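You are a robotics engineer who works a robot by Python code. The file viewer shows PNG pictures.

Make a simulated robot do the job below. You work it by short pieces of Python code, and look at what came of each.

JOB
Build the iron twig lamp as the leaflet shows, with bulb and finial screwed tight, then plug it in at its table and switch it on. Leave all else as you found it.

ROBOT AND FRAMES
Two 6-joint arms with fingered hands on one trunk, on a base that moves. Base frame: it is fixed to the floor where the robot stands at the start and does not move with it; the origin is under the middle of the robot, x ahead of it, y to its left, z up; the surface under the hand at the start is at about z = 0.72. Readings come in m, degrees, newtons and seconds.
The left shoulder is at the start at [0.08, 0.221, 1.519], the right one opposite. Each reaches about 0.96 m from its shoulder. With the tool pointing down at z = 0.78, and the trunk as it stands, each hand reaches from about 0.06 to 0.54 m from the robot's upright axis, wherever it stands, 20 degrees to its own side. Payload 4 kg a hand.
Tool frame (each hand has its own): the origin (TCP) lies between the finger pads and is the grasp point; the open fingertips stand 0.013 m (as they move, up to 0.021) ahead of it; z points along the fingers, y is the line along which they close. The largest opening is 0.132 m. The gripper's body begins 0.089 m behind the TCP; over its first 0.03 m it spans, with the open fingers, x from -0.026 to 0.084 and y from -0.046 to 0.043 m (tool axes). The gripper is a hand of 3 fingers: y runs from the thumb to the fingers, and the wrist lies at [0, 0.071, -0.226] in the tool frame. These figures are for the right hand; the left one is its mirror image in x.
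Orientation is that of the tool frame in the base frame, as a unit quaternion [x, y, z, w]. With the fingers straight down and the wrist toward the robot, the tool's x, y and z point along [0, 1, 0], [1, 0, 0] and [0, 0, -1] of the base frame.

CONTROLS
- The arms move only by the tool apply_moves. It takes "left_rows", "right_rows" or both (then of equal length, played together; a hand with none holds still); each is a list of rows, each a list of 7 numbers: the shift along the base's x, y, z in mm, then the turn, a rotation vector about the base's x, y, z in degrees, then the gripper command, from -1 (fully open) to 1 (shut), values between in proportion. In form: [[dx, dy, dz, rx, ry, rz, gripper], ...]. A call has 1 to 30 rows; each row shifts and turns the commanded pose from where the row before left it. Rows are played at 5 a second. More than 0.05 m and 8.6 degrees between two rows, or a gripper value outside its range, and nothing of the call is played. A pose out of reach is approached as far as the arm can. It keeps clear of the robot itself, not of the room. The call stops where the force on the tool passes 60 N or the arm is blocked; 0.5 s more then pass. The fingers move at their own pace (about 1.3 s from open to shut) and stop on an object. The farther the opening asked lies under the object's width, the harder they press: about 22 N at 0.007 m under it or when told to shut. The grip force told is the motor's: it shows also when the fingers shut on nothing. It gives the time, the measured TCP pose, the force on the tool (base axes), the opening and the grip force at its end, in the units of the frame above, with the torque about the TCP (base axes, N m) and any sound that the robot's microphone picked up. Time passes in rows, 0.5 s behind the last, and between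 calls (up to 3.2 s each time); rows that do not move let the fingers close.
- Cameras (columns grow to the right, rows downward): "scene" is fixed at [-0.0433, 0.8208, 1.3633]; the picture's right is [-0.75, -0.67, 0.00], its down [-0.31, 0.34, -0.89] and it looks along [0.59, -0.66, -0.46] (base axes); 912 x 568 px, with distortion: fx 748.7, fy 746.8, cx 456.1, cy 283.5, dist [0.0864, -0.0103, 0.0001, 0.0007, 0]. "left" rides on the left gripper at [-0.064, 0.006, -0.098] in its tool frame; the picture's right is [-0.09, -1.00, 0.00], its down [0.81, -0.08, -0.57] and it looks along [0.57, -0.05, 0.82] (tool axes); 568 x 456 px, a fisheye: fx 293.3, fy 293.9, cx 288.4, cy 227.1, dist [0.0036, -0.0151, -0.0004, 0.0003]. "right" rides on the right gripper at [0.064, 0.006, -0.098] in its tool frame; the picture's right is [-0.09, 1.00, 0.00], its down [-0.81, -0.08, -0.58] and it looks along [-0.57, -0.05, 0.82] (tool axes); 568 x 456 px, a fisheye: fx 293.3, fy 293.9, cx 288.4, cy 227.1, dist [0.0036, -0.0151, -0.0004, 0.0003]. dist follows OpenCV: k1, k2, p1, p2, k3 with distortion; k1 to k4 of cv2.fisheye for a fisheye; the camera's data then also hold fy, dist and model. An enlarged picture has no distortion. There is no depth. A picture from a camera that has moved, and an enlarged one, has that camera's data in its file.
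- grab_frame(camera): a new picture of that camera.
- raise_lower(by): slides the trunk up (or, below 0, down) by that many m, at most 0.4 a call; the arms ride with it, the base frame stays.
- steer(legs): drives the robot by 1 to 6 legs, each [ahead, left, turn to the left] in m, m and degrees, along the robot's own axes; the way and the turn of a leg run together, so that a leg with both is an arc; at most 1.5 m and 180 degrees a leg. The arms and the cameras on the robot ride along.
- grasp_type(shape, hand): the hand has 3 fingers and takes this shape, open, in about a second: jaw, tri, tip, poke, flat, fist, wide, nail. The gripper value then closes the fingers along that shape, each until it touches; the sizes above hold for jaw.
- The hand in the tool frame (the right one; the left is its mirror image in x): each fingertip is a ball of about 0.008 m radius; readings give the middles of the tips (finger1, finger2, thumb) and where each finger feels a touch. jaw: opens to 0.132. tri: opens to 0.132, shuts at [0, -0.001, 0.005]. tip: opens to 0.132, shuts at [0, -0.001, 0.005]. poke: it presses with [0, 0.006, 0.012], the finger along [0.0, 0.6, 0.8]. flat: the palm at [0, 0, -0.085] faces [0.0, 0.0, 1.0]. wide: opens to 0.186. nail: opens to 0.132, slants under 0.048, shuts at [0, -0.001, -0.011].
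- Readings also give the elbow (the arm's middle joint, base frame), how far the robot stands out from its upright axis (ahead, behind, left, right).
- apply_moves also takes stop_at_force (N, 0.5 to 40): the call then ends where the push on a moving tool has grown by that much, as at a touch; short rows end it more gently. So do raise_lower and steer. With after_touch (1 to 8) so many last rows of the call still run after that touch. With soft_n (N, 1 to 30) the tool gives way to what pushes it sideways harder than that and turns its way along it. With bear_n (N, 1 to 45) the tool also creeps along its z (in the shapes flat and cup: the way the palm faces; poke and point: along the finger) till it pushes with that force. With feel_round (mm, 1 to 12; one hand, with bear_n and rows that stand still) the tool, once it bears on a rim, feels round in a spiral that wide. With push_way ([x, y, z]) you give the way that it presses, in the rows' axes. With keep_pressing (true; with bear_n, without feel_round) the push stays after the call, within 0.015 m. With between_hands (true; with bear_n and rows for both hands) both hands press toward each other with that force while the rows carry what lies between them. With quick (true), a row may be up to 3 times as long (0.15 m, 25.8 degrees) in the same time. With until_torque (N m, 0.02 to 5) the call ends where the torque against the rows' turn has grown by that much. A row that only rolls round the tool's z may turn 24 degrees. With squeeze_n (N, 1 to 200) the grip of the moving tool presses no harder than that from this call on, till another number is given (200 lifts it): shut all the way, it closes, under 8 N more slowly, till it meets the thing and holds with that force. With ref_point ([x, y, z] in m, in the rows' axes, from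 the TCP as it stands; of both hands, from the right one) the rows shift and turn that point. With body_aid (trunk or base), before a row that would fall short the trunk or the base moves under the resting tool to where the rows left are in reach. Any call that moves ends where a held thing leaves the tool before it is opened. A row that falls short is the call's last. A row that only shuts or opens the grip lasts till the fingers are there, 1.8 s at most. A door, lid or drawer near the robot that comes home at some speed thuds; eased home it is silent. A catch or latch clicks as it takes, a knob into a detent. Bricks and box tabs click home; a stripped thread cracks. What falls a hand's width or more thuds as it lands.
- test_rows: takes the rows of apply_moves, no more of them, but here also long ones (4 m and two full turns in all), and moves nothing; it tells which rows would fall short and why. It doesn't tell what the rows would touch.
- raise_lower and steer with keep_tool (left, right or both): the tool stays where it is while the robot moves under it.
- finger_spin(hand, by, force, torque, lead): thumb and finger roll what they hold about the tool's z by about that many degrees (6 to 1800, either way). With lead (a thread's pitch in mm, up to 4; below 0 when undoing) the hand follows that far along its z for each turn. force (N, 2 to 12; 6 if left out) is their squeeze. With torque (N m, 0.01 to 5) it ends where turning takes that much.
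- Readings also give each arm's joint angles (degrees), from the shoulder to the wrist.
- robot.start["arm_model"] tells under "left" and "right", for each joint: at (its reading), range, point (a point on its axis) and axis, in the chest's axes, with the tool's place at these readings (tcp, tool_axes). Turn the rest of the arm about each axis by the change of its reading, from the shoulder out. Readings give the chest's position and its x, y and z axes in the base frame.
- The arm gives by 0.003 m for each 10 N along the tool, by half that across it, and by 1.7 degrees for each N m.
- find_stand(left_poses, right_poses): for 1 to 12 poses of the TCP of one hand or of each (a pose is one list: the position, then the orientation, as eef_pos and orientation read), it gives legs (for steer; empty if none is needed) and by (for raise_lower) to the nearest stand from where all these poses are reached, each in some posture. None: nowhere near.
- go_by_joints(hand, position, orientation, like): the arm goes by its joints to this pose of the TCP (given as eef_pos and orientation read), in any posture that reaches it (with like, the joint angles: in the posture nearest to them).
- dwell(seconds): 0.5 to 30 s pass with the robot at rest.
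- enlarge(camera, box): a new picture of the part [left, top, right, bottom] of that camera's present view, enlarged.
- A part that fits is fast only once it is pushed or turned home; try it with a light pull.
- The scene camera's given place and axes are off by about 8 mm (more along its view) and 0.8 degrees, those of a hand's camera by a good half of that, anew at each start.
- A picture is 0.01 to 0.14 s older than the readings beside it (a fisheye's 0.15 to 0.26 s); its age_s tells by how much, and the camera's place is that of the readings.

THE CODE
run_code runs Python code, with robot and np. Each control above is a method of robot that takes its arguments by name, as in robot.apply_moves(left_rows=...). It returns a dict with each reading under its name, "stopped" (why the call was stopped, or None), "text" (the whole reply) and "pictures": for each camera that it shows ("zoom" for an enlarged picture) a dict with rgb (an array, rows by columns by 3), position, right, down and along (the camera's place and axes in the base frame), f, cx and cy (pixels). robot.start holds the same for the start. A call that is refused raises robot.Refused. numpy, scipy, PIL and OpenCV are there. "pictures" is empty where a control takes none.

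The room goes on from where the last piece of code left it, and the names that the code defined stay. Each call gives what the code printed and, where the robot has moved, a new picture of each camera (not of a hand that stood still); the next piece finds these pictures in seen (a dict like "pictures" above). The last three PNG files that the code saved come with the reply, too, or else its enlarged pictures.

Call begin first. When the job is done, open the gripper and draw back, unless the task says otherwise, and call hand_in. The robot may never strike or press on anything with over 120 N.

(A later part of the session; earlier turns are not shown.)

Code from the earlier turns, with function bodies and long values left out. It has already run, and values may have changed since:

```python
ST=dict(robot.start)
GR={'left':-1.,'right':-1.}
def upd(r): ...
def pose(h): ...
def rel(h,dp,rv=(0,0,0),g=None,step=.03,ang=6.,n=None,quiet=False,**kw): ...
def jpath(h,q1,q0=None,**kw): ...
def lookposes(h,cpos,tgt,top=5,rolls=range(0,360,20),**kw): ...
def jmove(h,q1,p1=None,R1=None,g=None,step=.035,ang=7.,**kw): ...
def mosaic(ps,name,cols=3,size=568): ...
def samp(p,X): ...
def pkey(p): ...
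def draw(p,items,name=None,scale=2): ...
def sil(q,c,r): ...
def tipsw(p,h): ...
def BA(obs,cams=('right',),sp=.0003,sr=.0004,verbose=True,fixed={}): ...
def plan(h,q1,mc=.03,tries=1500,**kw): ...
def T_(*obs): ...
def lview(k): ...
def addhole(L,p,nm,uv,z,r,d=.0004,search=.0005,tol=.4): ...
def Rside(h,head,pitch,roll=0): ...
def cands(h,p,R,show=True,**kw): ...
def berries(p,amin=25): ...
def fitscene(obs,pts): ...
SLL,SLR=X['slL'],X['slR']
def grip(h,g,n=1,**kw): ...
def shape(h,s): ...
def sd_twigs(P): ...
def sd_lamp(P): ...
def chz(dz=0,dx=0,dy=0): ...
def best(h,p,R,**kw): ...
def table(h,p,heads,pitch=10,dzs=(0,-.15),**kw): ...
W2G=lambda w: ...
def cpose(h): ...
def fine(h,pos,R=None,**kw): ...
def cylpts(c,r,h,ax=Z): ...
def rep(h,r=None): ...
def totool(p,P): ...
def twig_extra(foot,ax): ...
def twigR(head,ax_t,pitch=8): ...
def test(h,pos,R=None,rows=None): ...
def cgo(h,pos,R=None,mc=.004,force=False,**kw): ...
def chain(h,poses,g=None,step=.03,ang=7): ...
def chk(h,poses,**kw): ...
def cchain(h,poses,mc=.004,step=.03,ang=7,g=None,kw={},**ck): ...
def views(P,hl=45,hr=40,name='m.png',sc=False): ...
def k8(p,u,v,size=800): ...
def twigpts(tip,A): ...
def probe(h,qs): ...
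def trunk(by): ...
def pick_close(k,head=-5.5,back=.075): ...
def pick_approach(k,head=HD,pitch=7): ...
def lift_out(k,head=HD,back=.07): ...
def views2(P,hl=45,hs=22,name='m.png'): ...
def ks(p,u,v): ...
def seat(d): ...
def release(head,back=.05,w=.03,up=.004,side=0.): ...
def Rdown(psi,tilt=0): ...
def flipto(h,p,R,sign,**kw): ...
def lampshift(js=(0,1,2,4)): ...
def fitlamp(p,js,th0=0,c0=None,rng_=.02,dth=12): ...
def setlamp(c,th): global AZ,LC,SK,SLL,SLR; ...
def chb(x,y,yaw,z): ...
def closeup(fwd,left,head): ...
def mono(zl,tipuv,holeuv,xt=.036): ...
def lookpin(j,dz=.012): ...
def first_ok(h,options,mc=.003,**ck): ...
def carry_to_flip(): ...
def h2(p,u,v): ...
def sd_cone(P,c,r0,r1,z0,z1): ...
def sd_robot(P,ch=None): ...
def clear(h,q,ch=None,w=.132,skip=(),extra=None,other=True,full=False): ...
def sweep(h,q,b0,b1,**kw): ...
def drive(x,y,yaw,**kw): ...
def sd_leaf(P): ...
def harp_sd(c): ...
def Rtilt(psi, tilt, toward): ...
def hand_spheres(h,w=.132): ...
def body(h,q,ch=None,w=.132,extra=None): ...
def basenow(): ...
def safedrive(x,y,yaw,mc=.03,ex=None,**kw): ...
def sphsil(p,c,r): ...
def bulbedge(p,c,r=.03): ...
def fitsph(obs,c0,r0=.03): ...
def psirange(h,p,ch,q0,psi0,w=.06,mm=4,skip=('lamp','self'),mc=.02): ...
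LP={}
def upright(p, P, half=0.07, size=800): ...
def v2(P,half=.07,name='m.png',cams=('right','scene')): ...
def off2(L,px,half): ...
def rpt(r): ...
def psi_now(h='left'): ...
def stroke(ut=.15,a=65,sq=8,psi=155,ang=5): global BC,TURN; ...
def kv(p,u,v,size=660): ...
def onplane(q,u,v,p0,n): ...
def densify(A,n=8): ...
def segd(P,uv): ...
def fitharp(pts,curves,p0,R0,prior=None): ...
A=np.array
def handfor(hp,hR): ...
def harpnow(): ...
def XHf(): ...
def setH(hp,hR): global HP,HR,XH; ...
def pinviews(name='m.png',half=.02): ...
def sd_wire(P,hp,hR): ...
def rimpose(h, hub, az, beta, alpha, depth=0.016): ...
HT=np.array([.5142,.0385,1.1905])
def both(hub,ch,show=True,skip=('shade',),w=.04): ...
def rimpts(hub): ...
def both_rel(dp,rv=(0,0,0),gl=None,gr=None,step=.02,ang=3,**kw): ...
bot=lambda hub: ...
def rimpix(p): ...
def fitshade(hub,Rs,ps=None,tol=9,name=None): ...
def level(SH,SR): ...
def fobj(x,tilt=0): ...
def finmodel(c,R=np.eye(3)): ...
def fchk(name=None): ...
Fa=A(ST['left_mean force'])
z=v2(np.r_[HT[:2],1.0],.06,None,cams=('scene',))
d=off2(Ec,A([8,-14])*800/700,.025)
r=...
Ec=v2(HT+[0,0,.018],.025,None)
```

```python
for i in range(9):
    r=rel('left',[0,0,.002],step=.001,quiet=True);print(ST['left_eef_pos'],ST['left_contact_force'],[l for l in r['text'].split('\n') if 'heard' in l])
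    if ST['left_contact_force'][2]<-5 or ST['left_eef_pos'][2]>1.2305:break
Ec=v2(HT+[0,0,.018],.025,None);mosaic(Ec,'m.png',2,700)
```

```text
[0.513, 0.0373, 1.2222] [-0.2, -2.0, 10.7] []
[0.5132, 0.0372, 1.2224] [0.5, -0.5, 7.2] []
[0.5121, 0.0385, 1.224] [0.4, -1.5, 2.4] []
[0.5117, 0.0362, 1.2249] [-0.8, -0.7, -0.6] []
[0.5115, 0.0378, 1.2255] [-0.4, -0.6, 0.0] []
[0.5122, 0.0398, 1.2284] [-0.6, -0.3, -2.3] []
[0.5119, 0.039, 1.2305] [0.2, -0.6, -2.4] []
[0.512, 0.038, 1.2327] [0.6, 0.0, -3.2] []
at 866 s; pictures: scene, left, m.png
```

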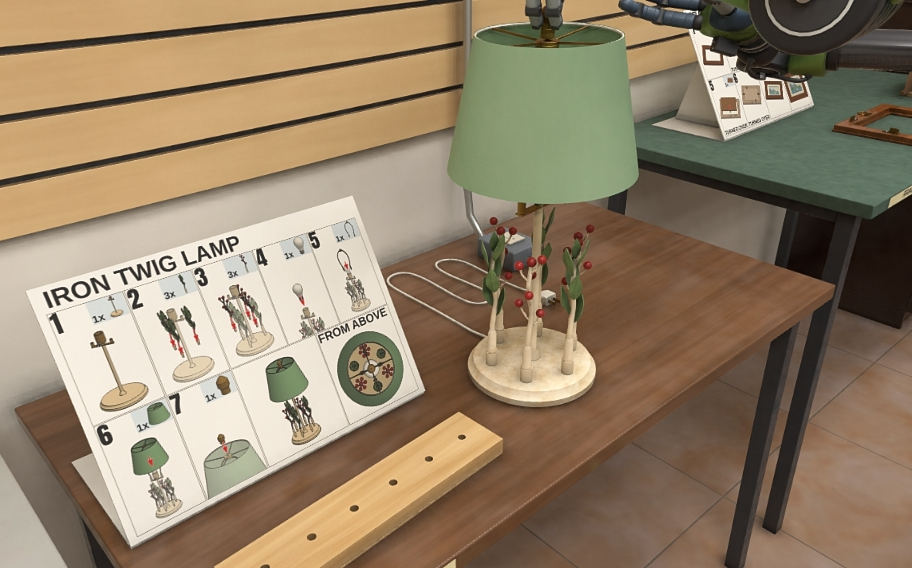

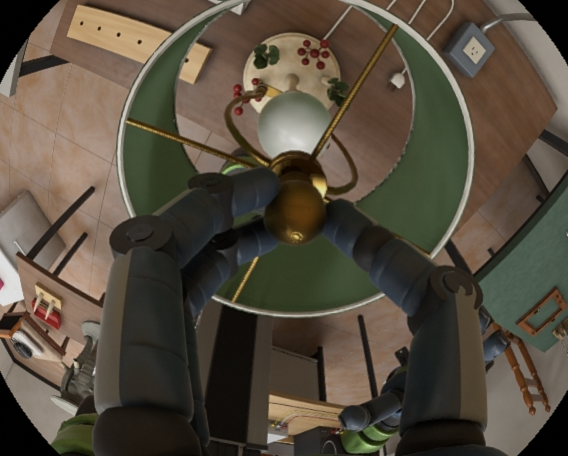

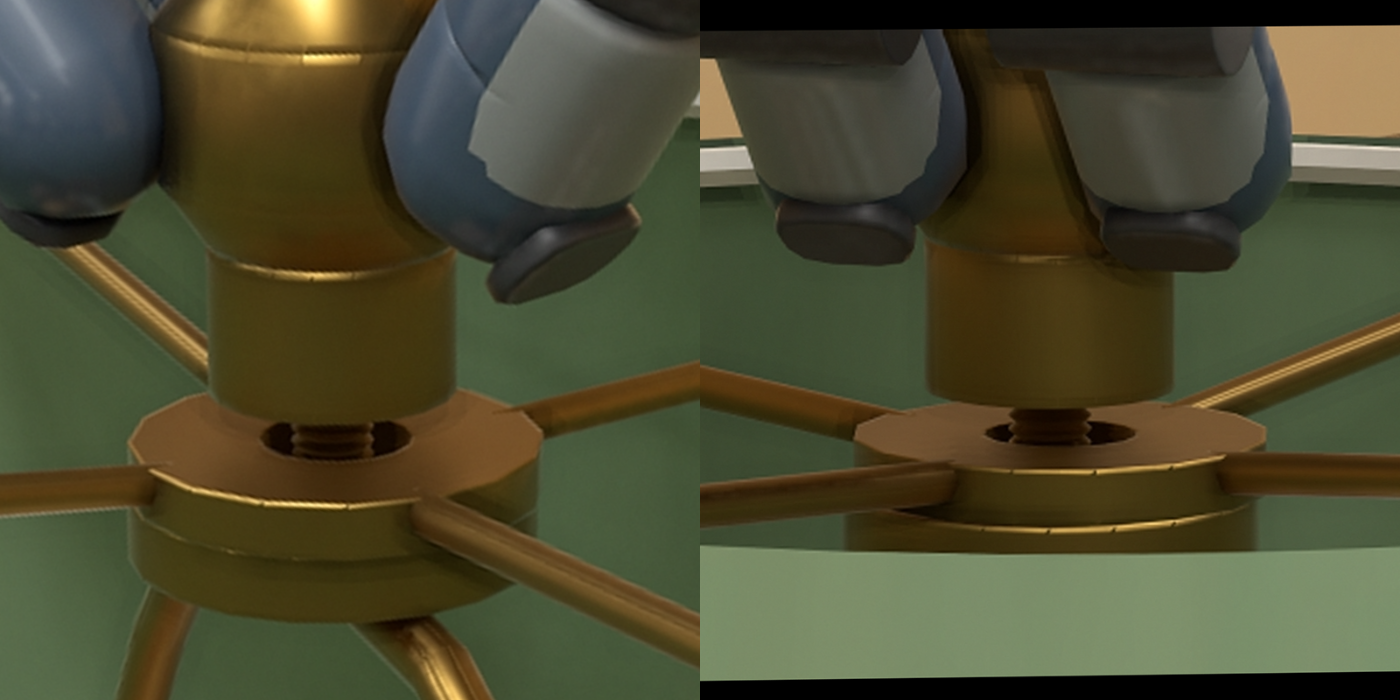

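```python
def heard(r):return [l for l in r['text'].split('\n') if 'heard' in l]
r=rel('left',[.0005,0,-.006],step=.001,quiet=True,stop_at_force=8);print(ST['left_eef_pos'],ST['left_contact_force'],heard(r),r['stopped'])
for i in range(6):
    if 'snap' in r['text'] or ST['left_contact_force'][2]>9:break
    r=rel('left',[0,0,-.002],step=.001,quiet=True);print(ST['left_eef_pos'],ST['left_contact_force'],heard(r))
Ec=v2(HT+[0,0,.018],.025,None);mosaic(Ec,'m.png',2,700)
```

```text
[0.5124, 0.0388, 1.2263] [0.2, 0.4, -3.0] [] None
[0.5124, 0.0371, 1.2239] [0.1, 0.2, -1.7] []
[0.5124, 0.037, 1.2236] [0.6, -1.7, 1.7] []
[0.5122, 0.0378, 1.2241] [0.3, -0.3, 4.0] []
[0.5121, 0.0374, 1.2237] [-0.2, -1.4, 9.0] []
[0.5111, 0.0369, 1.2229] [0.0, -0.1, 13.2] []
at 871 s; pictures: scene, left, m.png
```

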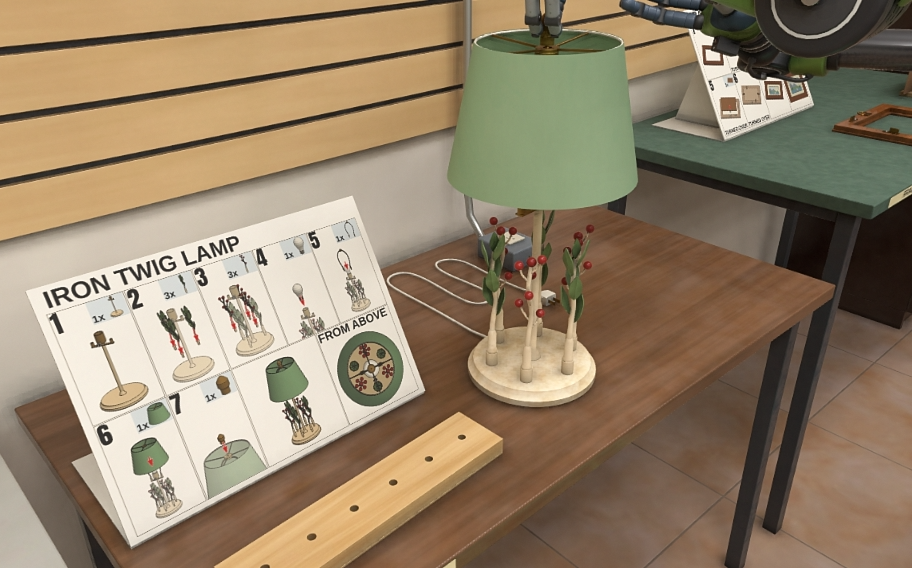

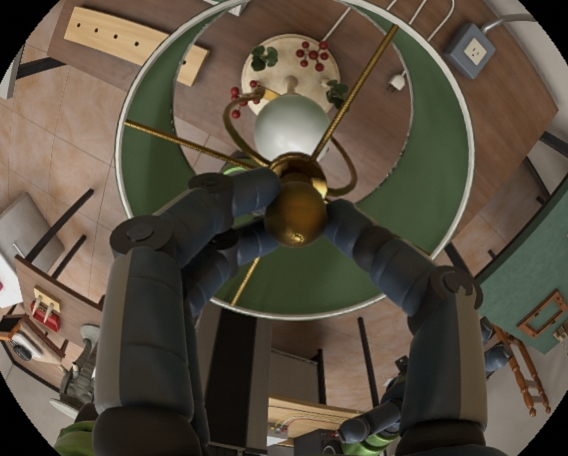

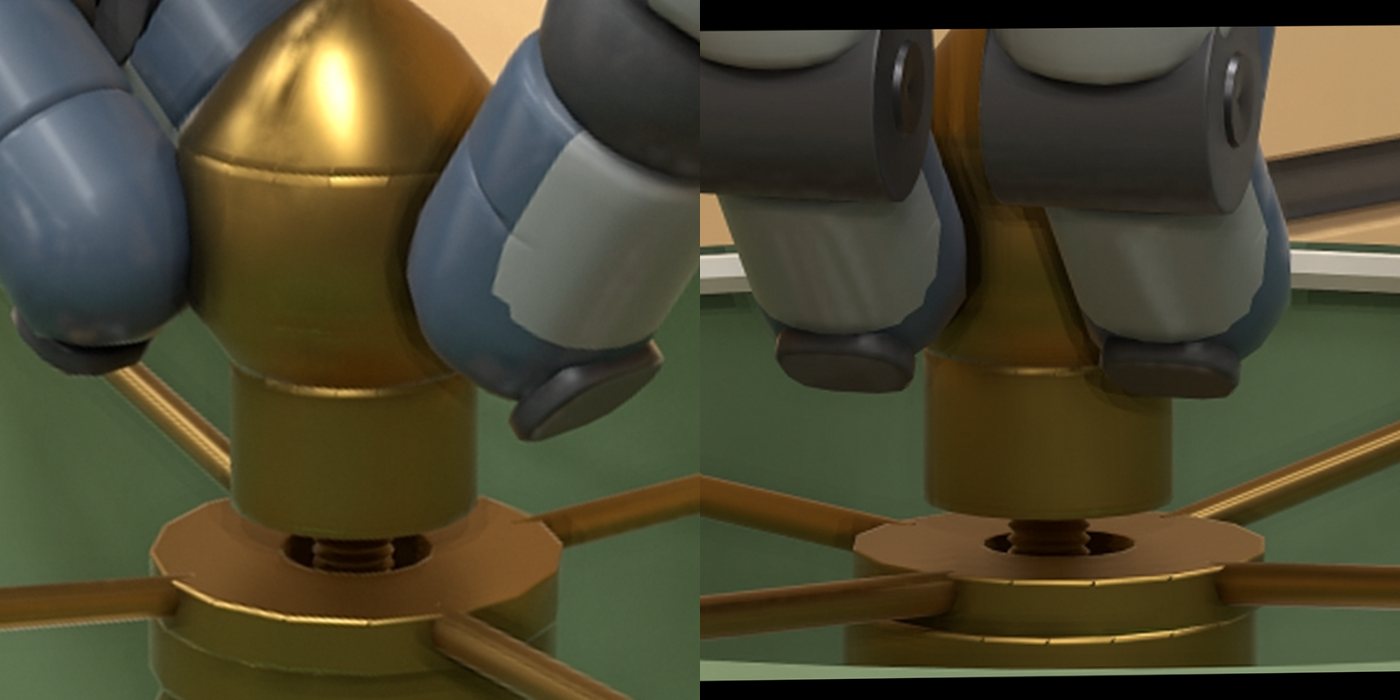

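```python
r=rel('left',[0,0,.0055],step=.001)
for cp in[(.33,-.12,.99),(.34,-.15,.99),(.31,-.12,1.0),(.31,-.14,.98)]:
    print(cp);LP[cp]=lookposes('right',cp,np.r_[HT[:2],1.01],top=4,rolls=range(-40,200,20),w=.091)
```

```text
left p [0.5129 0.0379 1.223 ] z [ 0.003  0.009 -1.   ] F [-0.2, -0.9, 4.5] T [0.02, -0.04, 0.0] w 0.0176 g 12.8 q [1, 34, 0, 91, 38, -105, 126] stop: 
    > left_touch: [[-0.0079, 0.0115, 0.005], [0.0083, 0.0102, 0.0052], [-0.0016, -0.0115, 0.0041]]
(0.33, -0.12, 0.99)
180 [ 0.42  -0.045  0.997] [-39.  -1.   0.  81. 109.  41. 148.] (0.02, 'shade') 24 151 (-0.067, 'shade')
180 [ 0.42  -0.045  0.997] [-39.  -1.   0.  81. -71. -41. -32.] (0.02, 'shade') 65 185 (-0.029, 'shade')
(0.34, -0.15, 0.99)
180 [ 0.421 -0.065  0.997] [-32.  -3.   0.  83. 114.  29. 139.] (0.028, 'shade') 33 142 (-0.049, 'shade')
180 [ 0.421 -0.065  0.997] [-32.  -3.   0.  83. -66. -29. -41.] (0.028, 'shade') 63 180 (-0.018, 'shade')
(0.31, -0.12, 1.0)
180 [ 0.404 -0.05   1.002] [-41.  -2.   0.  85. 112.  48. 144.] (0.024, 'shade') 28 147 (-0.067, 'shade')
180 [ 0.404 -0.05   1.002] [-42.  -2.   0.  85. -68. -48. -36.] (0.024, 'shade') 62 181 (-0.028, 'shade')
(0.31, -0.14, 0.98)
180 [ 0.399 -0.065  0.99 ] [-38.  -5.   0.  83. 105.  39. 153.] (0.04, 'shade') 19 156 (-0.057, 'shade')
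160 [ 0.4   -0.065  0.991] [-45.  -3.   0.  75.  82.  52. 161.] (0.03, 'shade') 11 164 (-0.06, 'shade')
140 [ 0.4   -0.066  0.992] [-49.   2.   0.  62.  64.  66. 164.] (0.022, 'shade') 8 167 (-0.06, 'shade')
120 [ 0.4   -0.066  0.993] [-50.  10.   0.  42.  49.  82. 164.] (0.021, 'shade') 8 170 (-0.063, 'shade')
at 872 s; pictures: scene
```

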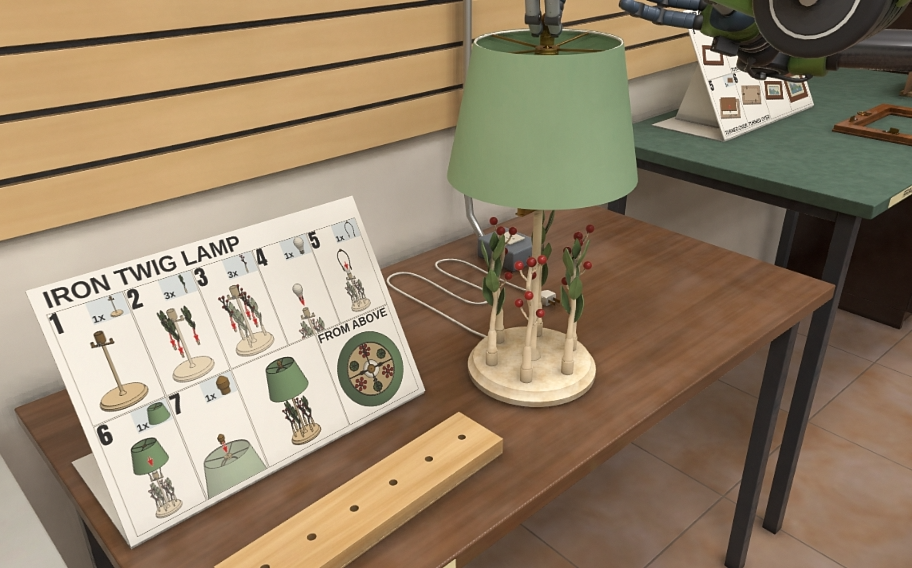

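```python
r=rel('left',[0,0,.002],step=.001)
for cp,tz in[((.30,-.15,1.02),.88),((.28,-.13,1.02),.9),((.32,-.19,1.02),.88),((.26,-.14,1.02),.92)]:
    print(cp);LP[cp]=lookposes('right',cp,np.r_[HT[:2],tz],top=4,rolls=range(-60,120,20),w=.091)
```

```text
left p [0.5124 0.0386 1.2229] z [ 0.001  0.006 -1.   ] F [0.3, -0.2, 0.9] T [-0.02, -0.01, -0.01] w 0.0173 g 11.4 q [1, 34, 0, 91, 38, -105, 127] stop: 
    > left_touch: [[-0.0088, 0.0117, 0.0052], [0.0077, 0.0098, 0.005], [-0.0016, -0.0109, 0.0037]]
(0.3, -0.15, 1.02)
40 [ 0.38  -0.08   0.971] [-29.   8.   0.  33. 154. -74. -49.] (0.042, 'shade') 10 48 (0.007, 'shade')
20 [ 0.379 -0.079  0.971] [-20.  12.   0.  27. 130. -78. -55.] (0.059, 'shade') 25 54 (0.009, 'shade')
0 [ 0.379 -0.078  0.971] [-12.  13.   0.  29. 109. -79. -60.] (0.063, 'shade') 27 57 (0.007, 'shade')
-20 [ 0.378 -0.078  0.97 ] [ -8.  12.   0.  37.  89. -78. -62.] (0.048, 'shade') 35 59 (0.007, 'shade')
(0.28, -0.13, 1.02)
-60 [ 0.366 -0.064  0.975] [-10.   5.   0.  64.  59. -70. -62.] (0.028, 'shade') 45 59 (0.01, 'shade')
-40 [ 0.366 -0.064  0.976] [-10.   6.   0.  53.  77. -70. -64.] (0.035, 'shade') 45 61 (0.009, 'shade')
-20 [ 0.367 -0.064  0.977] [-13.   8.   0.  42.  98. -71. -65.] (0.046, 'shade') 40 62 (0.008, 'shade')
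20 [ 0.368 -0.065  0.978] [-27.  13.   0.  23. 143. -78. -65.] (0.054, 'shade') 21 62 (0.005, 'shade')
(0.32, -0.19, 1.02)
60 [ 0.391 -0.109  0.973] [-25.   3.   0.  44. 158. -71. -31.] (0.038, 'shade') 6 44 (0.021, 'shade')
40 [ 0.39  -0.108  0.973] [-16.  11.   0.  28. 136. -84. -40.] (0.05, 'shade') 26 53 (0.021, 'shade')
-40 [ 0.387 -0.107  0.971] [ -1.  22.   0.  30.  65. -85. -74.] (0.047, 'shade') 28 71 (0.004, 'shade')
-60 [ 0.386 -0.107  0.97 ] [ -2.  18.   0.  46.  51. -84. -76.] (0.04, 'shade') 31 73 (0.006, 'shade')
(0.26, -0.14, 1.02)
-60 [ 0.349 -0.073  0.984] [ -9.   1.   0.  67.  62. -68. -67.] (0.044, 'shade') 47 64 (0.02, 'shade')
-40 [ 0.35  -0.073  0.985] [ -9.   3.   0.  55.  81. -70. -69.] (0.052, 'shade') 45 66 (0.02, 'shade')
-20 [ 0.35  -0.073  0.986] [-12.   6.   0.  43. 101. -73. -71.] (0.062, 'shade') 41 68 (0.02, 'shade')
0 [ 0.351 -0.074  0.986] [-19.  10.   0.  30. 123. -78. -72.] (0.073, 'shade') 28 69 (0.02, 'shade')
at 873 s; pictures: scene
```

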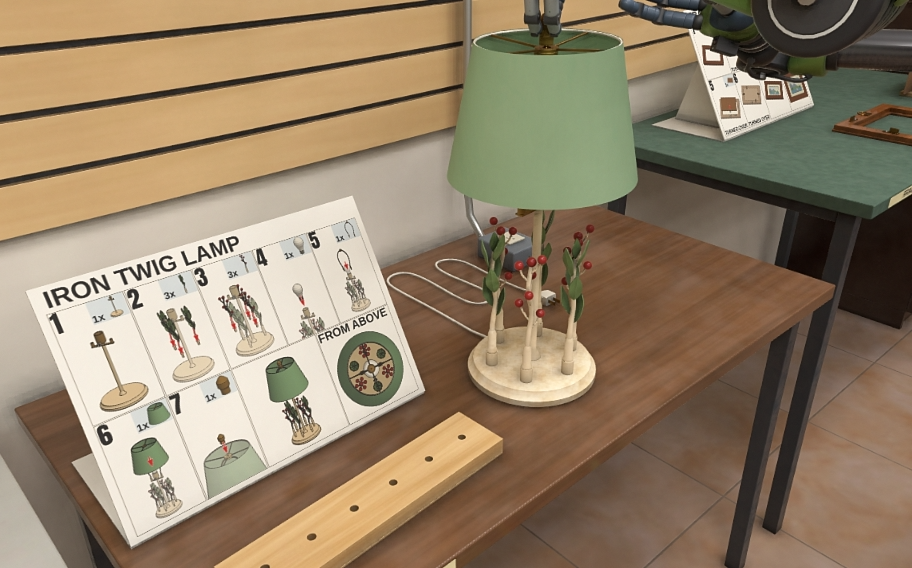

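```python
o=LP[(.26,-.14,1.02)][2];p,R=pose('right')
cgo('right',p+[-.11,-.02,0],R,mc=.03)
print(jpath('right',o['q'],w=.091));assert jpath('right',o['q'],w=.091)[0]>.035
jmove('right',o['q'],o['p'],o['R']);print(ST['chest position']);rep('left')
def feet(name='m.png'):
    L=v2(np.r_[HT[:2],1.012],.05,None,cams=('right',))+v2(SLL+[0,0,.006],.016,None,cams=('right',))+v2(SLR+[0,0,.006],.016,None,cams=('right',))
    if name:mosaic(L,name,3,660)
    return L
feet();
```

```text
check {'ok': True, 'clear': (0.058, 'shade'), 'margin': np.float64(27.5), 'jump': 2, 'q': array([ -6. ,  -9. ,   0. ,  99.3, 113.2, -87.5,  -0.8])}
right p [ 0.3393 -0.1096  1.2506] z [0.596 0.743 0.304] F [-0.4, 0.7, 0.6] T [-0.01, -0.01, -0.02] w 0.091 g 0.1 q [-6, -10, 0, 100, 113, -88, -1] stop: 
(0.052, 'shade')
right p [ 0.3484 -0.0734  0.9879] z [0.658 0.705 0.265] F [-0.5, -0.1, 0.1] T [0.0, -0.02, 0.01] w 0.091 g 0.0 q [-12, 4, 0, 45, 101, -73, -70] stop: 
[-0.1335, -0.1272, 1.5779]
left p [0.5123 0.0384 1.223 ] z [ 0.001  0.006 -1.   ] F [0.2, -0.8, 0.2] T [0.01, -0.04, 0.0] w 0.0172 g 11.4 q [1, 34, 0, 91, 38, -105, 127] stop: 
    > left_touch: [[-0.0091, 0.0123, 0.0048], [0.0071, 0.0112, 0.0048], [-0.0007, -0.0112, 0.0037]]
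at 877 s; pictures: scene, right, m.png
```

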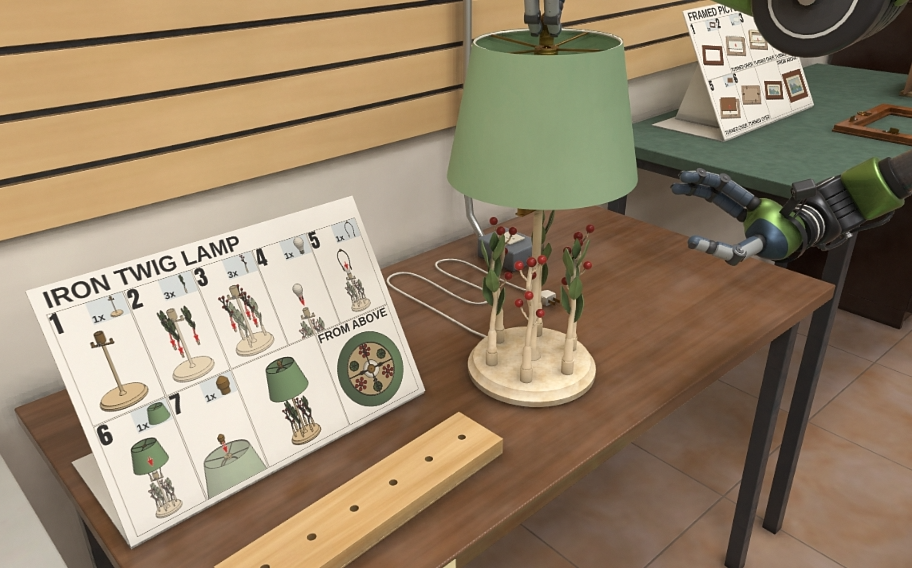

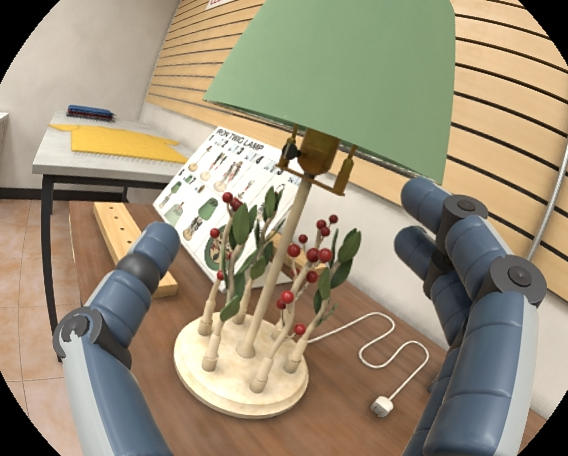

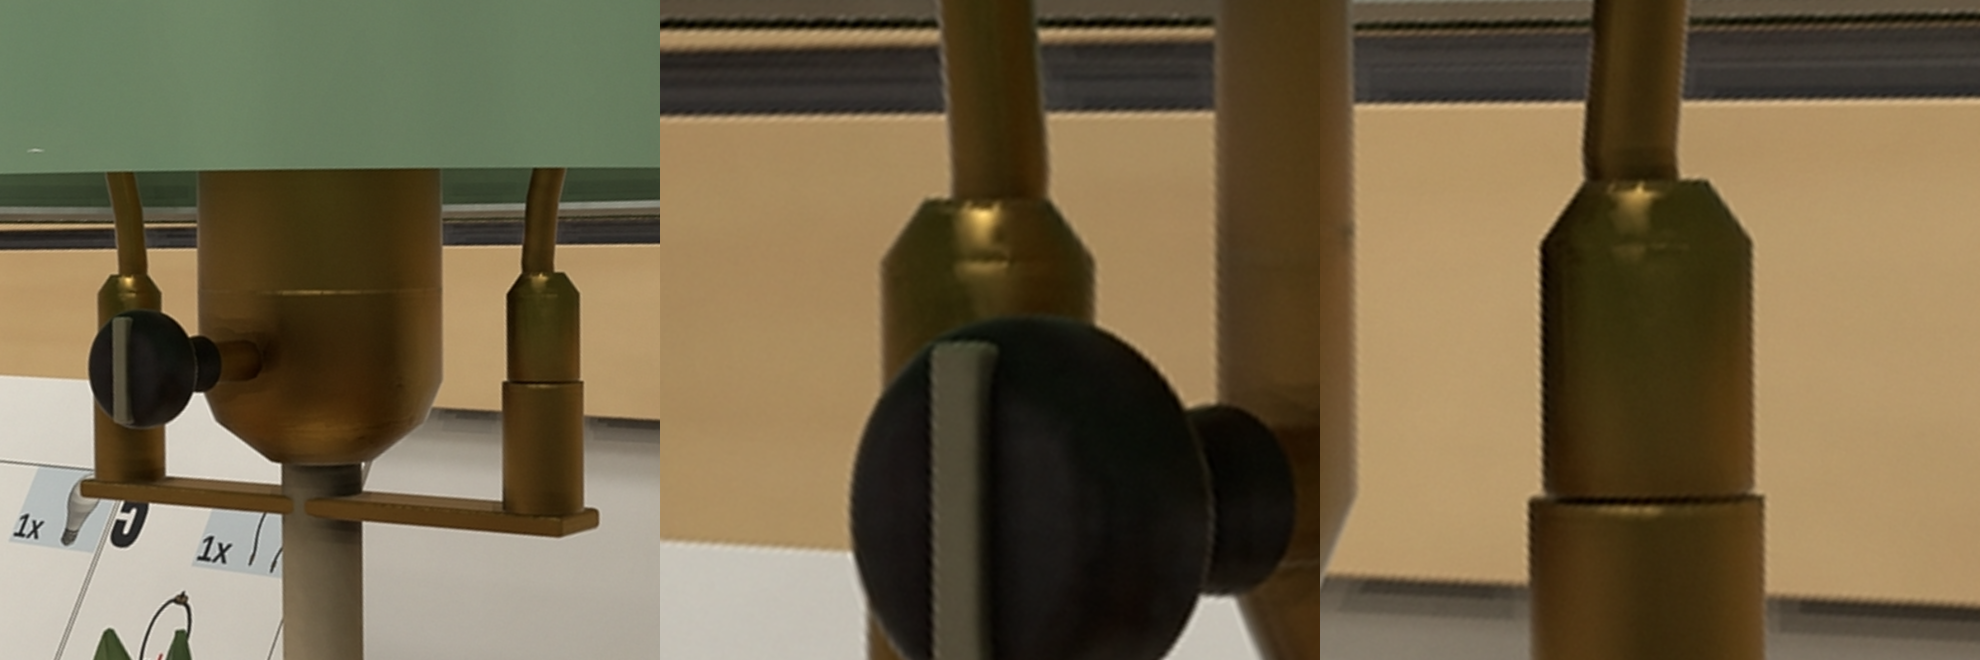

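```python
r=rel('left',[0,0,.0125],step=.001);print(heard(r))
feet();
```

```text
left p [0.5111 0.0383 1.2359] z [-0.001  0.006 -1.   ] F [-0.2, 0.3, -2.8] T [0.04, -0.03, -0.01] w 0.0172 g 11.9 q [1, 34, 0, 92, 39, -106, 128] stop: 
    > left_touch: [[-0.0095, 0.0116, 0.0047], [0.0069, 0.0103, 0.0051], [-0.0009, -0.0104, 0.0042]]
[]
at 880 s; pictures: scene, left, m.png
```

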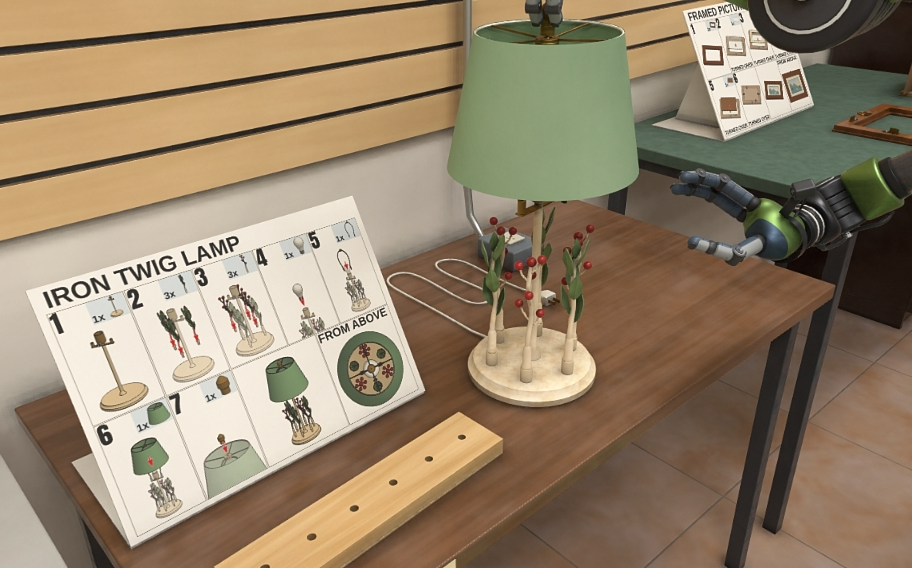

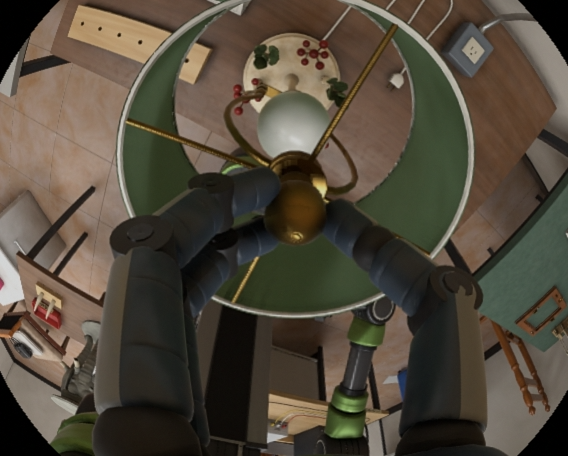

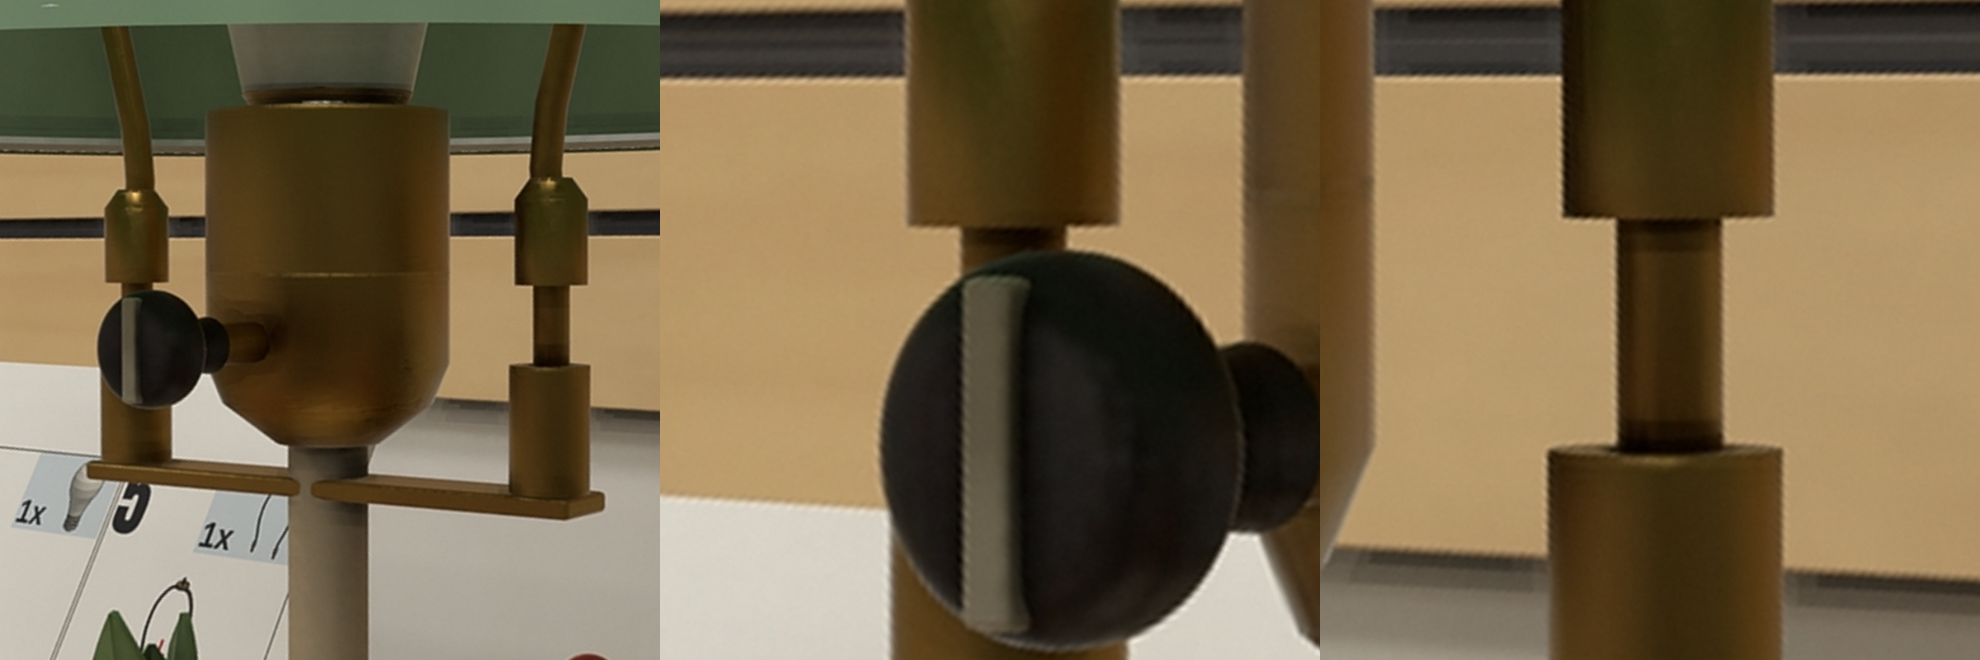

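```python
r=rel('left',[0,0,.0015],step=.001);feet('a.png')
def pushhome(first):
    r=rel('left',[0,0,-first],step=.0012,quiet=True,stop_at_force=8);print(ST['left_eef_pos'],ST['left_contact_force'],heard(r),r['stopped'])
    for i in range(5):
        if 'snap' in r['text'] or ST['left_contact_force'][2]>6:break
        r=rel('left',[0,0,-.002],step=.001,quiet=True);print(ST['left_eef_pos'],ST['left_contact_force'],heard(r))
pushhome(.0115);feet();
```

```text
left p [0.5115 0.0388 1.239 ] z [ 0.001  0.006 -1.   ] F [0.3, 0.3, -2.4] T [0.01, -0.03, 0.0] w 0.017 g 12.3 q [1, 35, 0, 92, 39, -106, 128] stop: 
    > left_touch: [[-0.0094, 0.0122, 0.0049], [0.0074, 0.0106, 0.0051], [-0.0006, -0.0104, 0.0034]]
[0.5124, 0.0387, 1.2269] [0.5, 0.6, -2.0] [] None
[0.5111, 0.039, 1.225] [0.1, 0.8, -2.0] []
[0.5115, 0.0391, 1.2249] [-0.8, -0.6, -0.6] []
[0.5114, 0.0382, 1.2245] [-0.5, -0.8, 3.0] []
[0.5131, 0.0372, 1.2234] [0.5, -1.4, 5.7] []
[0.5119, 0.0388, 1.223] [-0.2, -1.3, 10.7] []
at 886 s; pictures: scene, left, a.png, m.png
```

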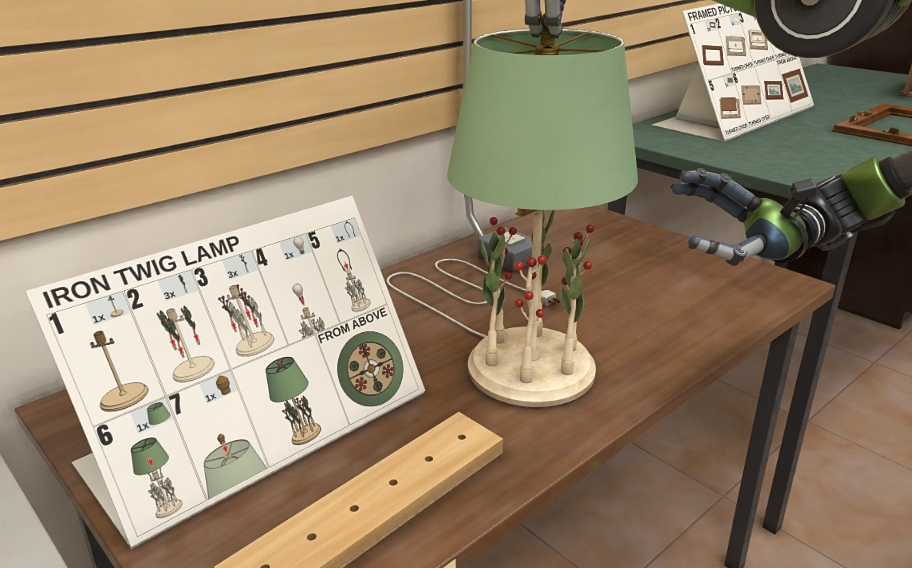

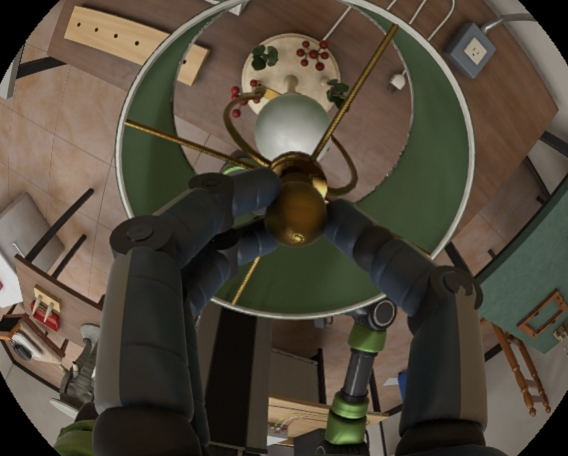

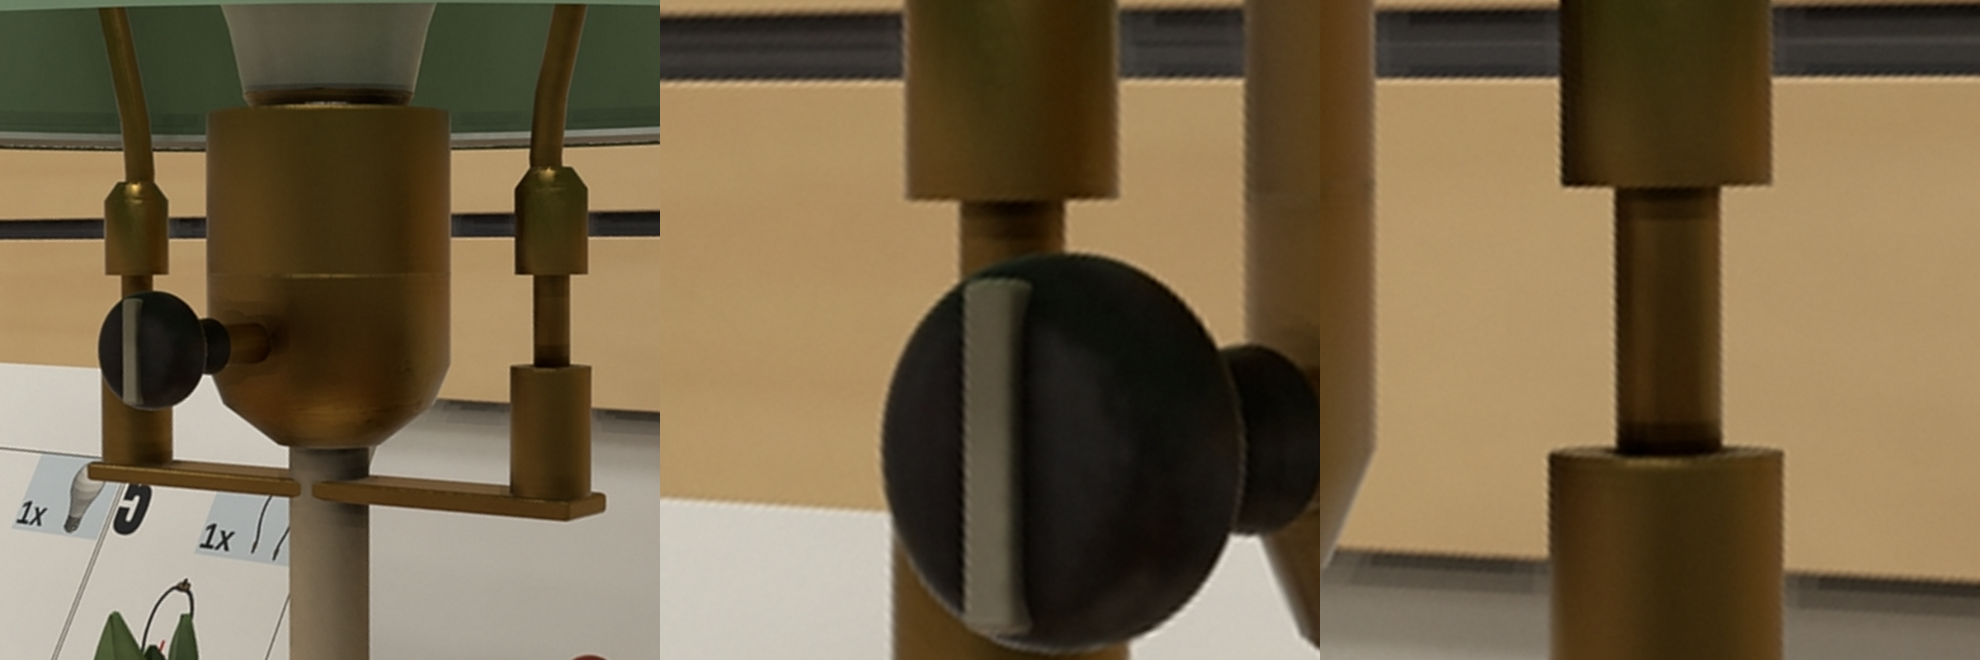

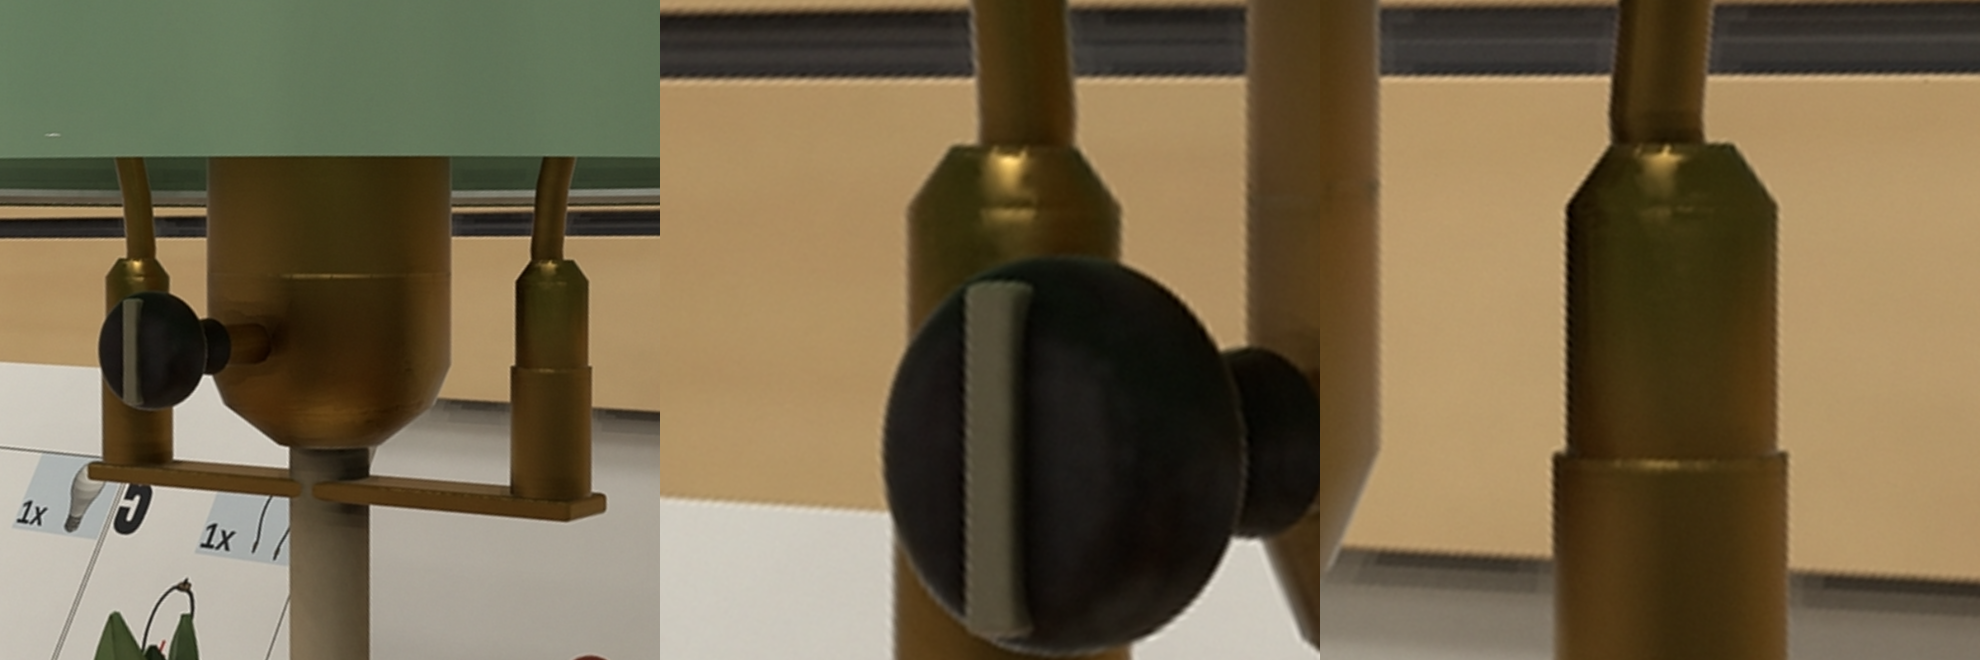

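```python
r=rel('left',[0,0,.007],step=.001,quiet=True)
r=rel('left',[0,0,.0165],step=.0012);print(heard(r))
def feet2(name='m.png',dz=.008,half=.022):
    L=v2(SLL+[0,0,dz],half,None)+v2(SLR+[0,0,dz],half,None)
    if name:mosaic(L,name,2,600)
    return L
FA=feet2('a.png')
r=rel('left',[0,0,.017],step=.002);print(heard(r))
FB=feet2('m.png',.015,.03)
```

```text
left p [0.5129 0.0387 1.2391] z [-0.001  0.006 -1.   ] F [-0.4, -0.4, -2.5] T [0.01, -0.02, 0.02] w 0.0172 g 11.7 q [1, 35, 0, 92, 39, -107, 128] stop: 
    > left_touch: [[-0.0091, 0.0117, 0.0046], [0.0071, 0.0102, 0.0047], [-0.0007, -0.0113, 0.0043]]
[]
left p [0.5134 0.0373 1.2575] z [ 0.001  0.006 -1.   ] F [-0.5, -0.1, -3.2] T [0.02, 0.0, 0.02] w 0.0172 g 12.0 q [1, 36, 0, 93, 39, -108, 129] stop: 
    > left_touch: [[-0.0089, 0.0112, 0.0051], [0.007, 0.0101, 0.0046], [-0.0008, -0.0109, 0.0035]]
[]
at 893 s; pictures: scene, left, a.png, m.png
```

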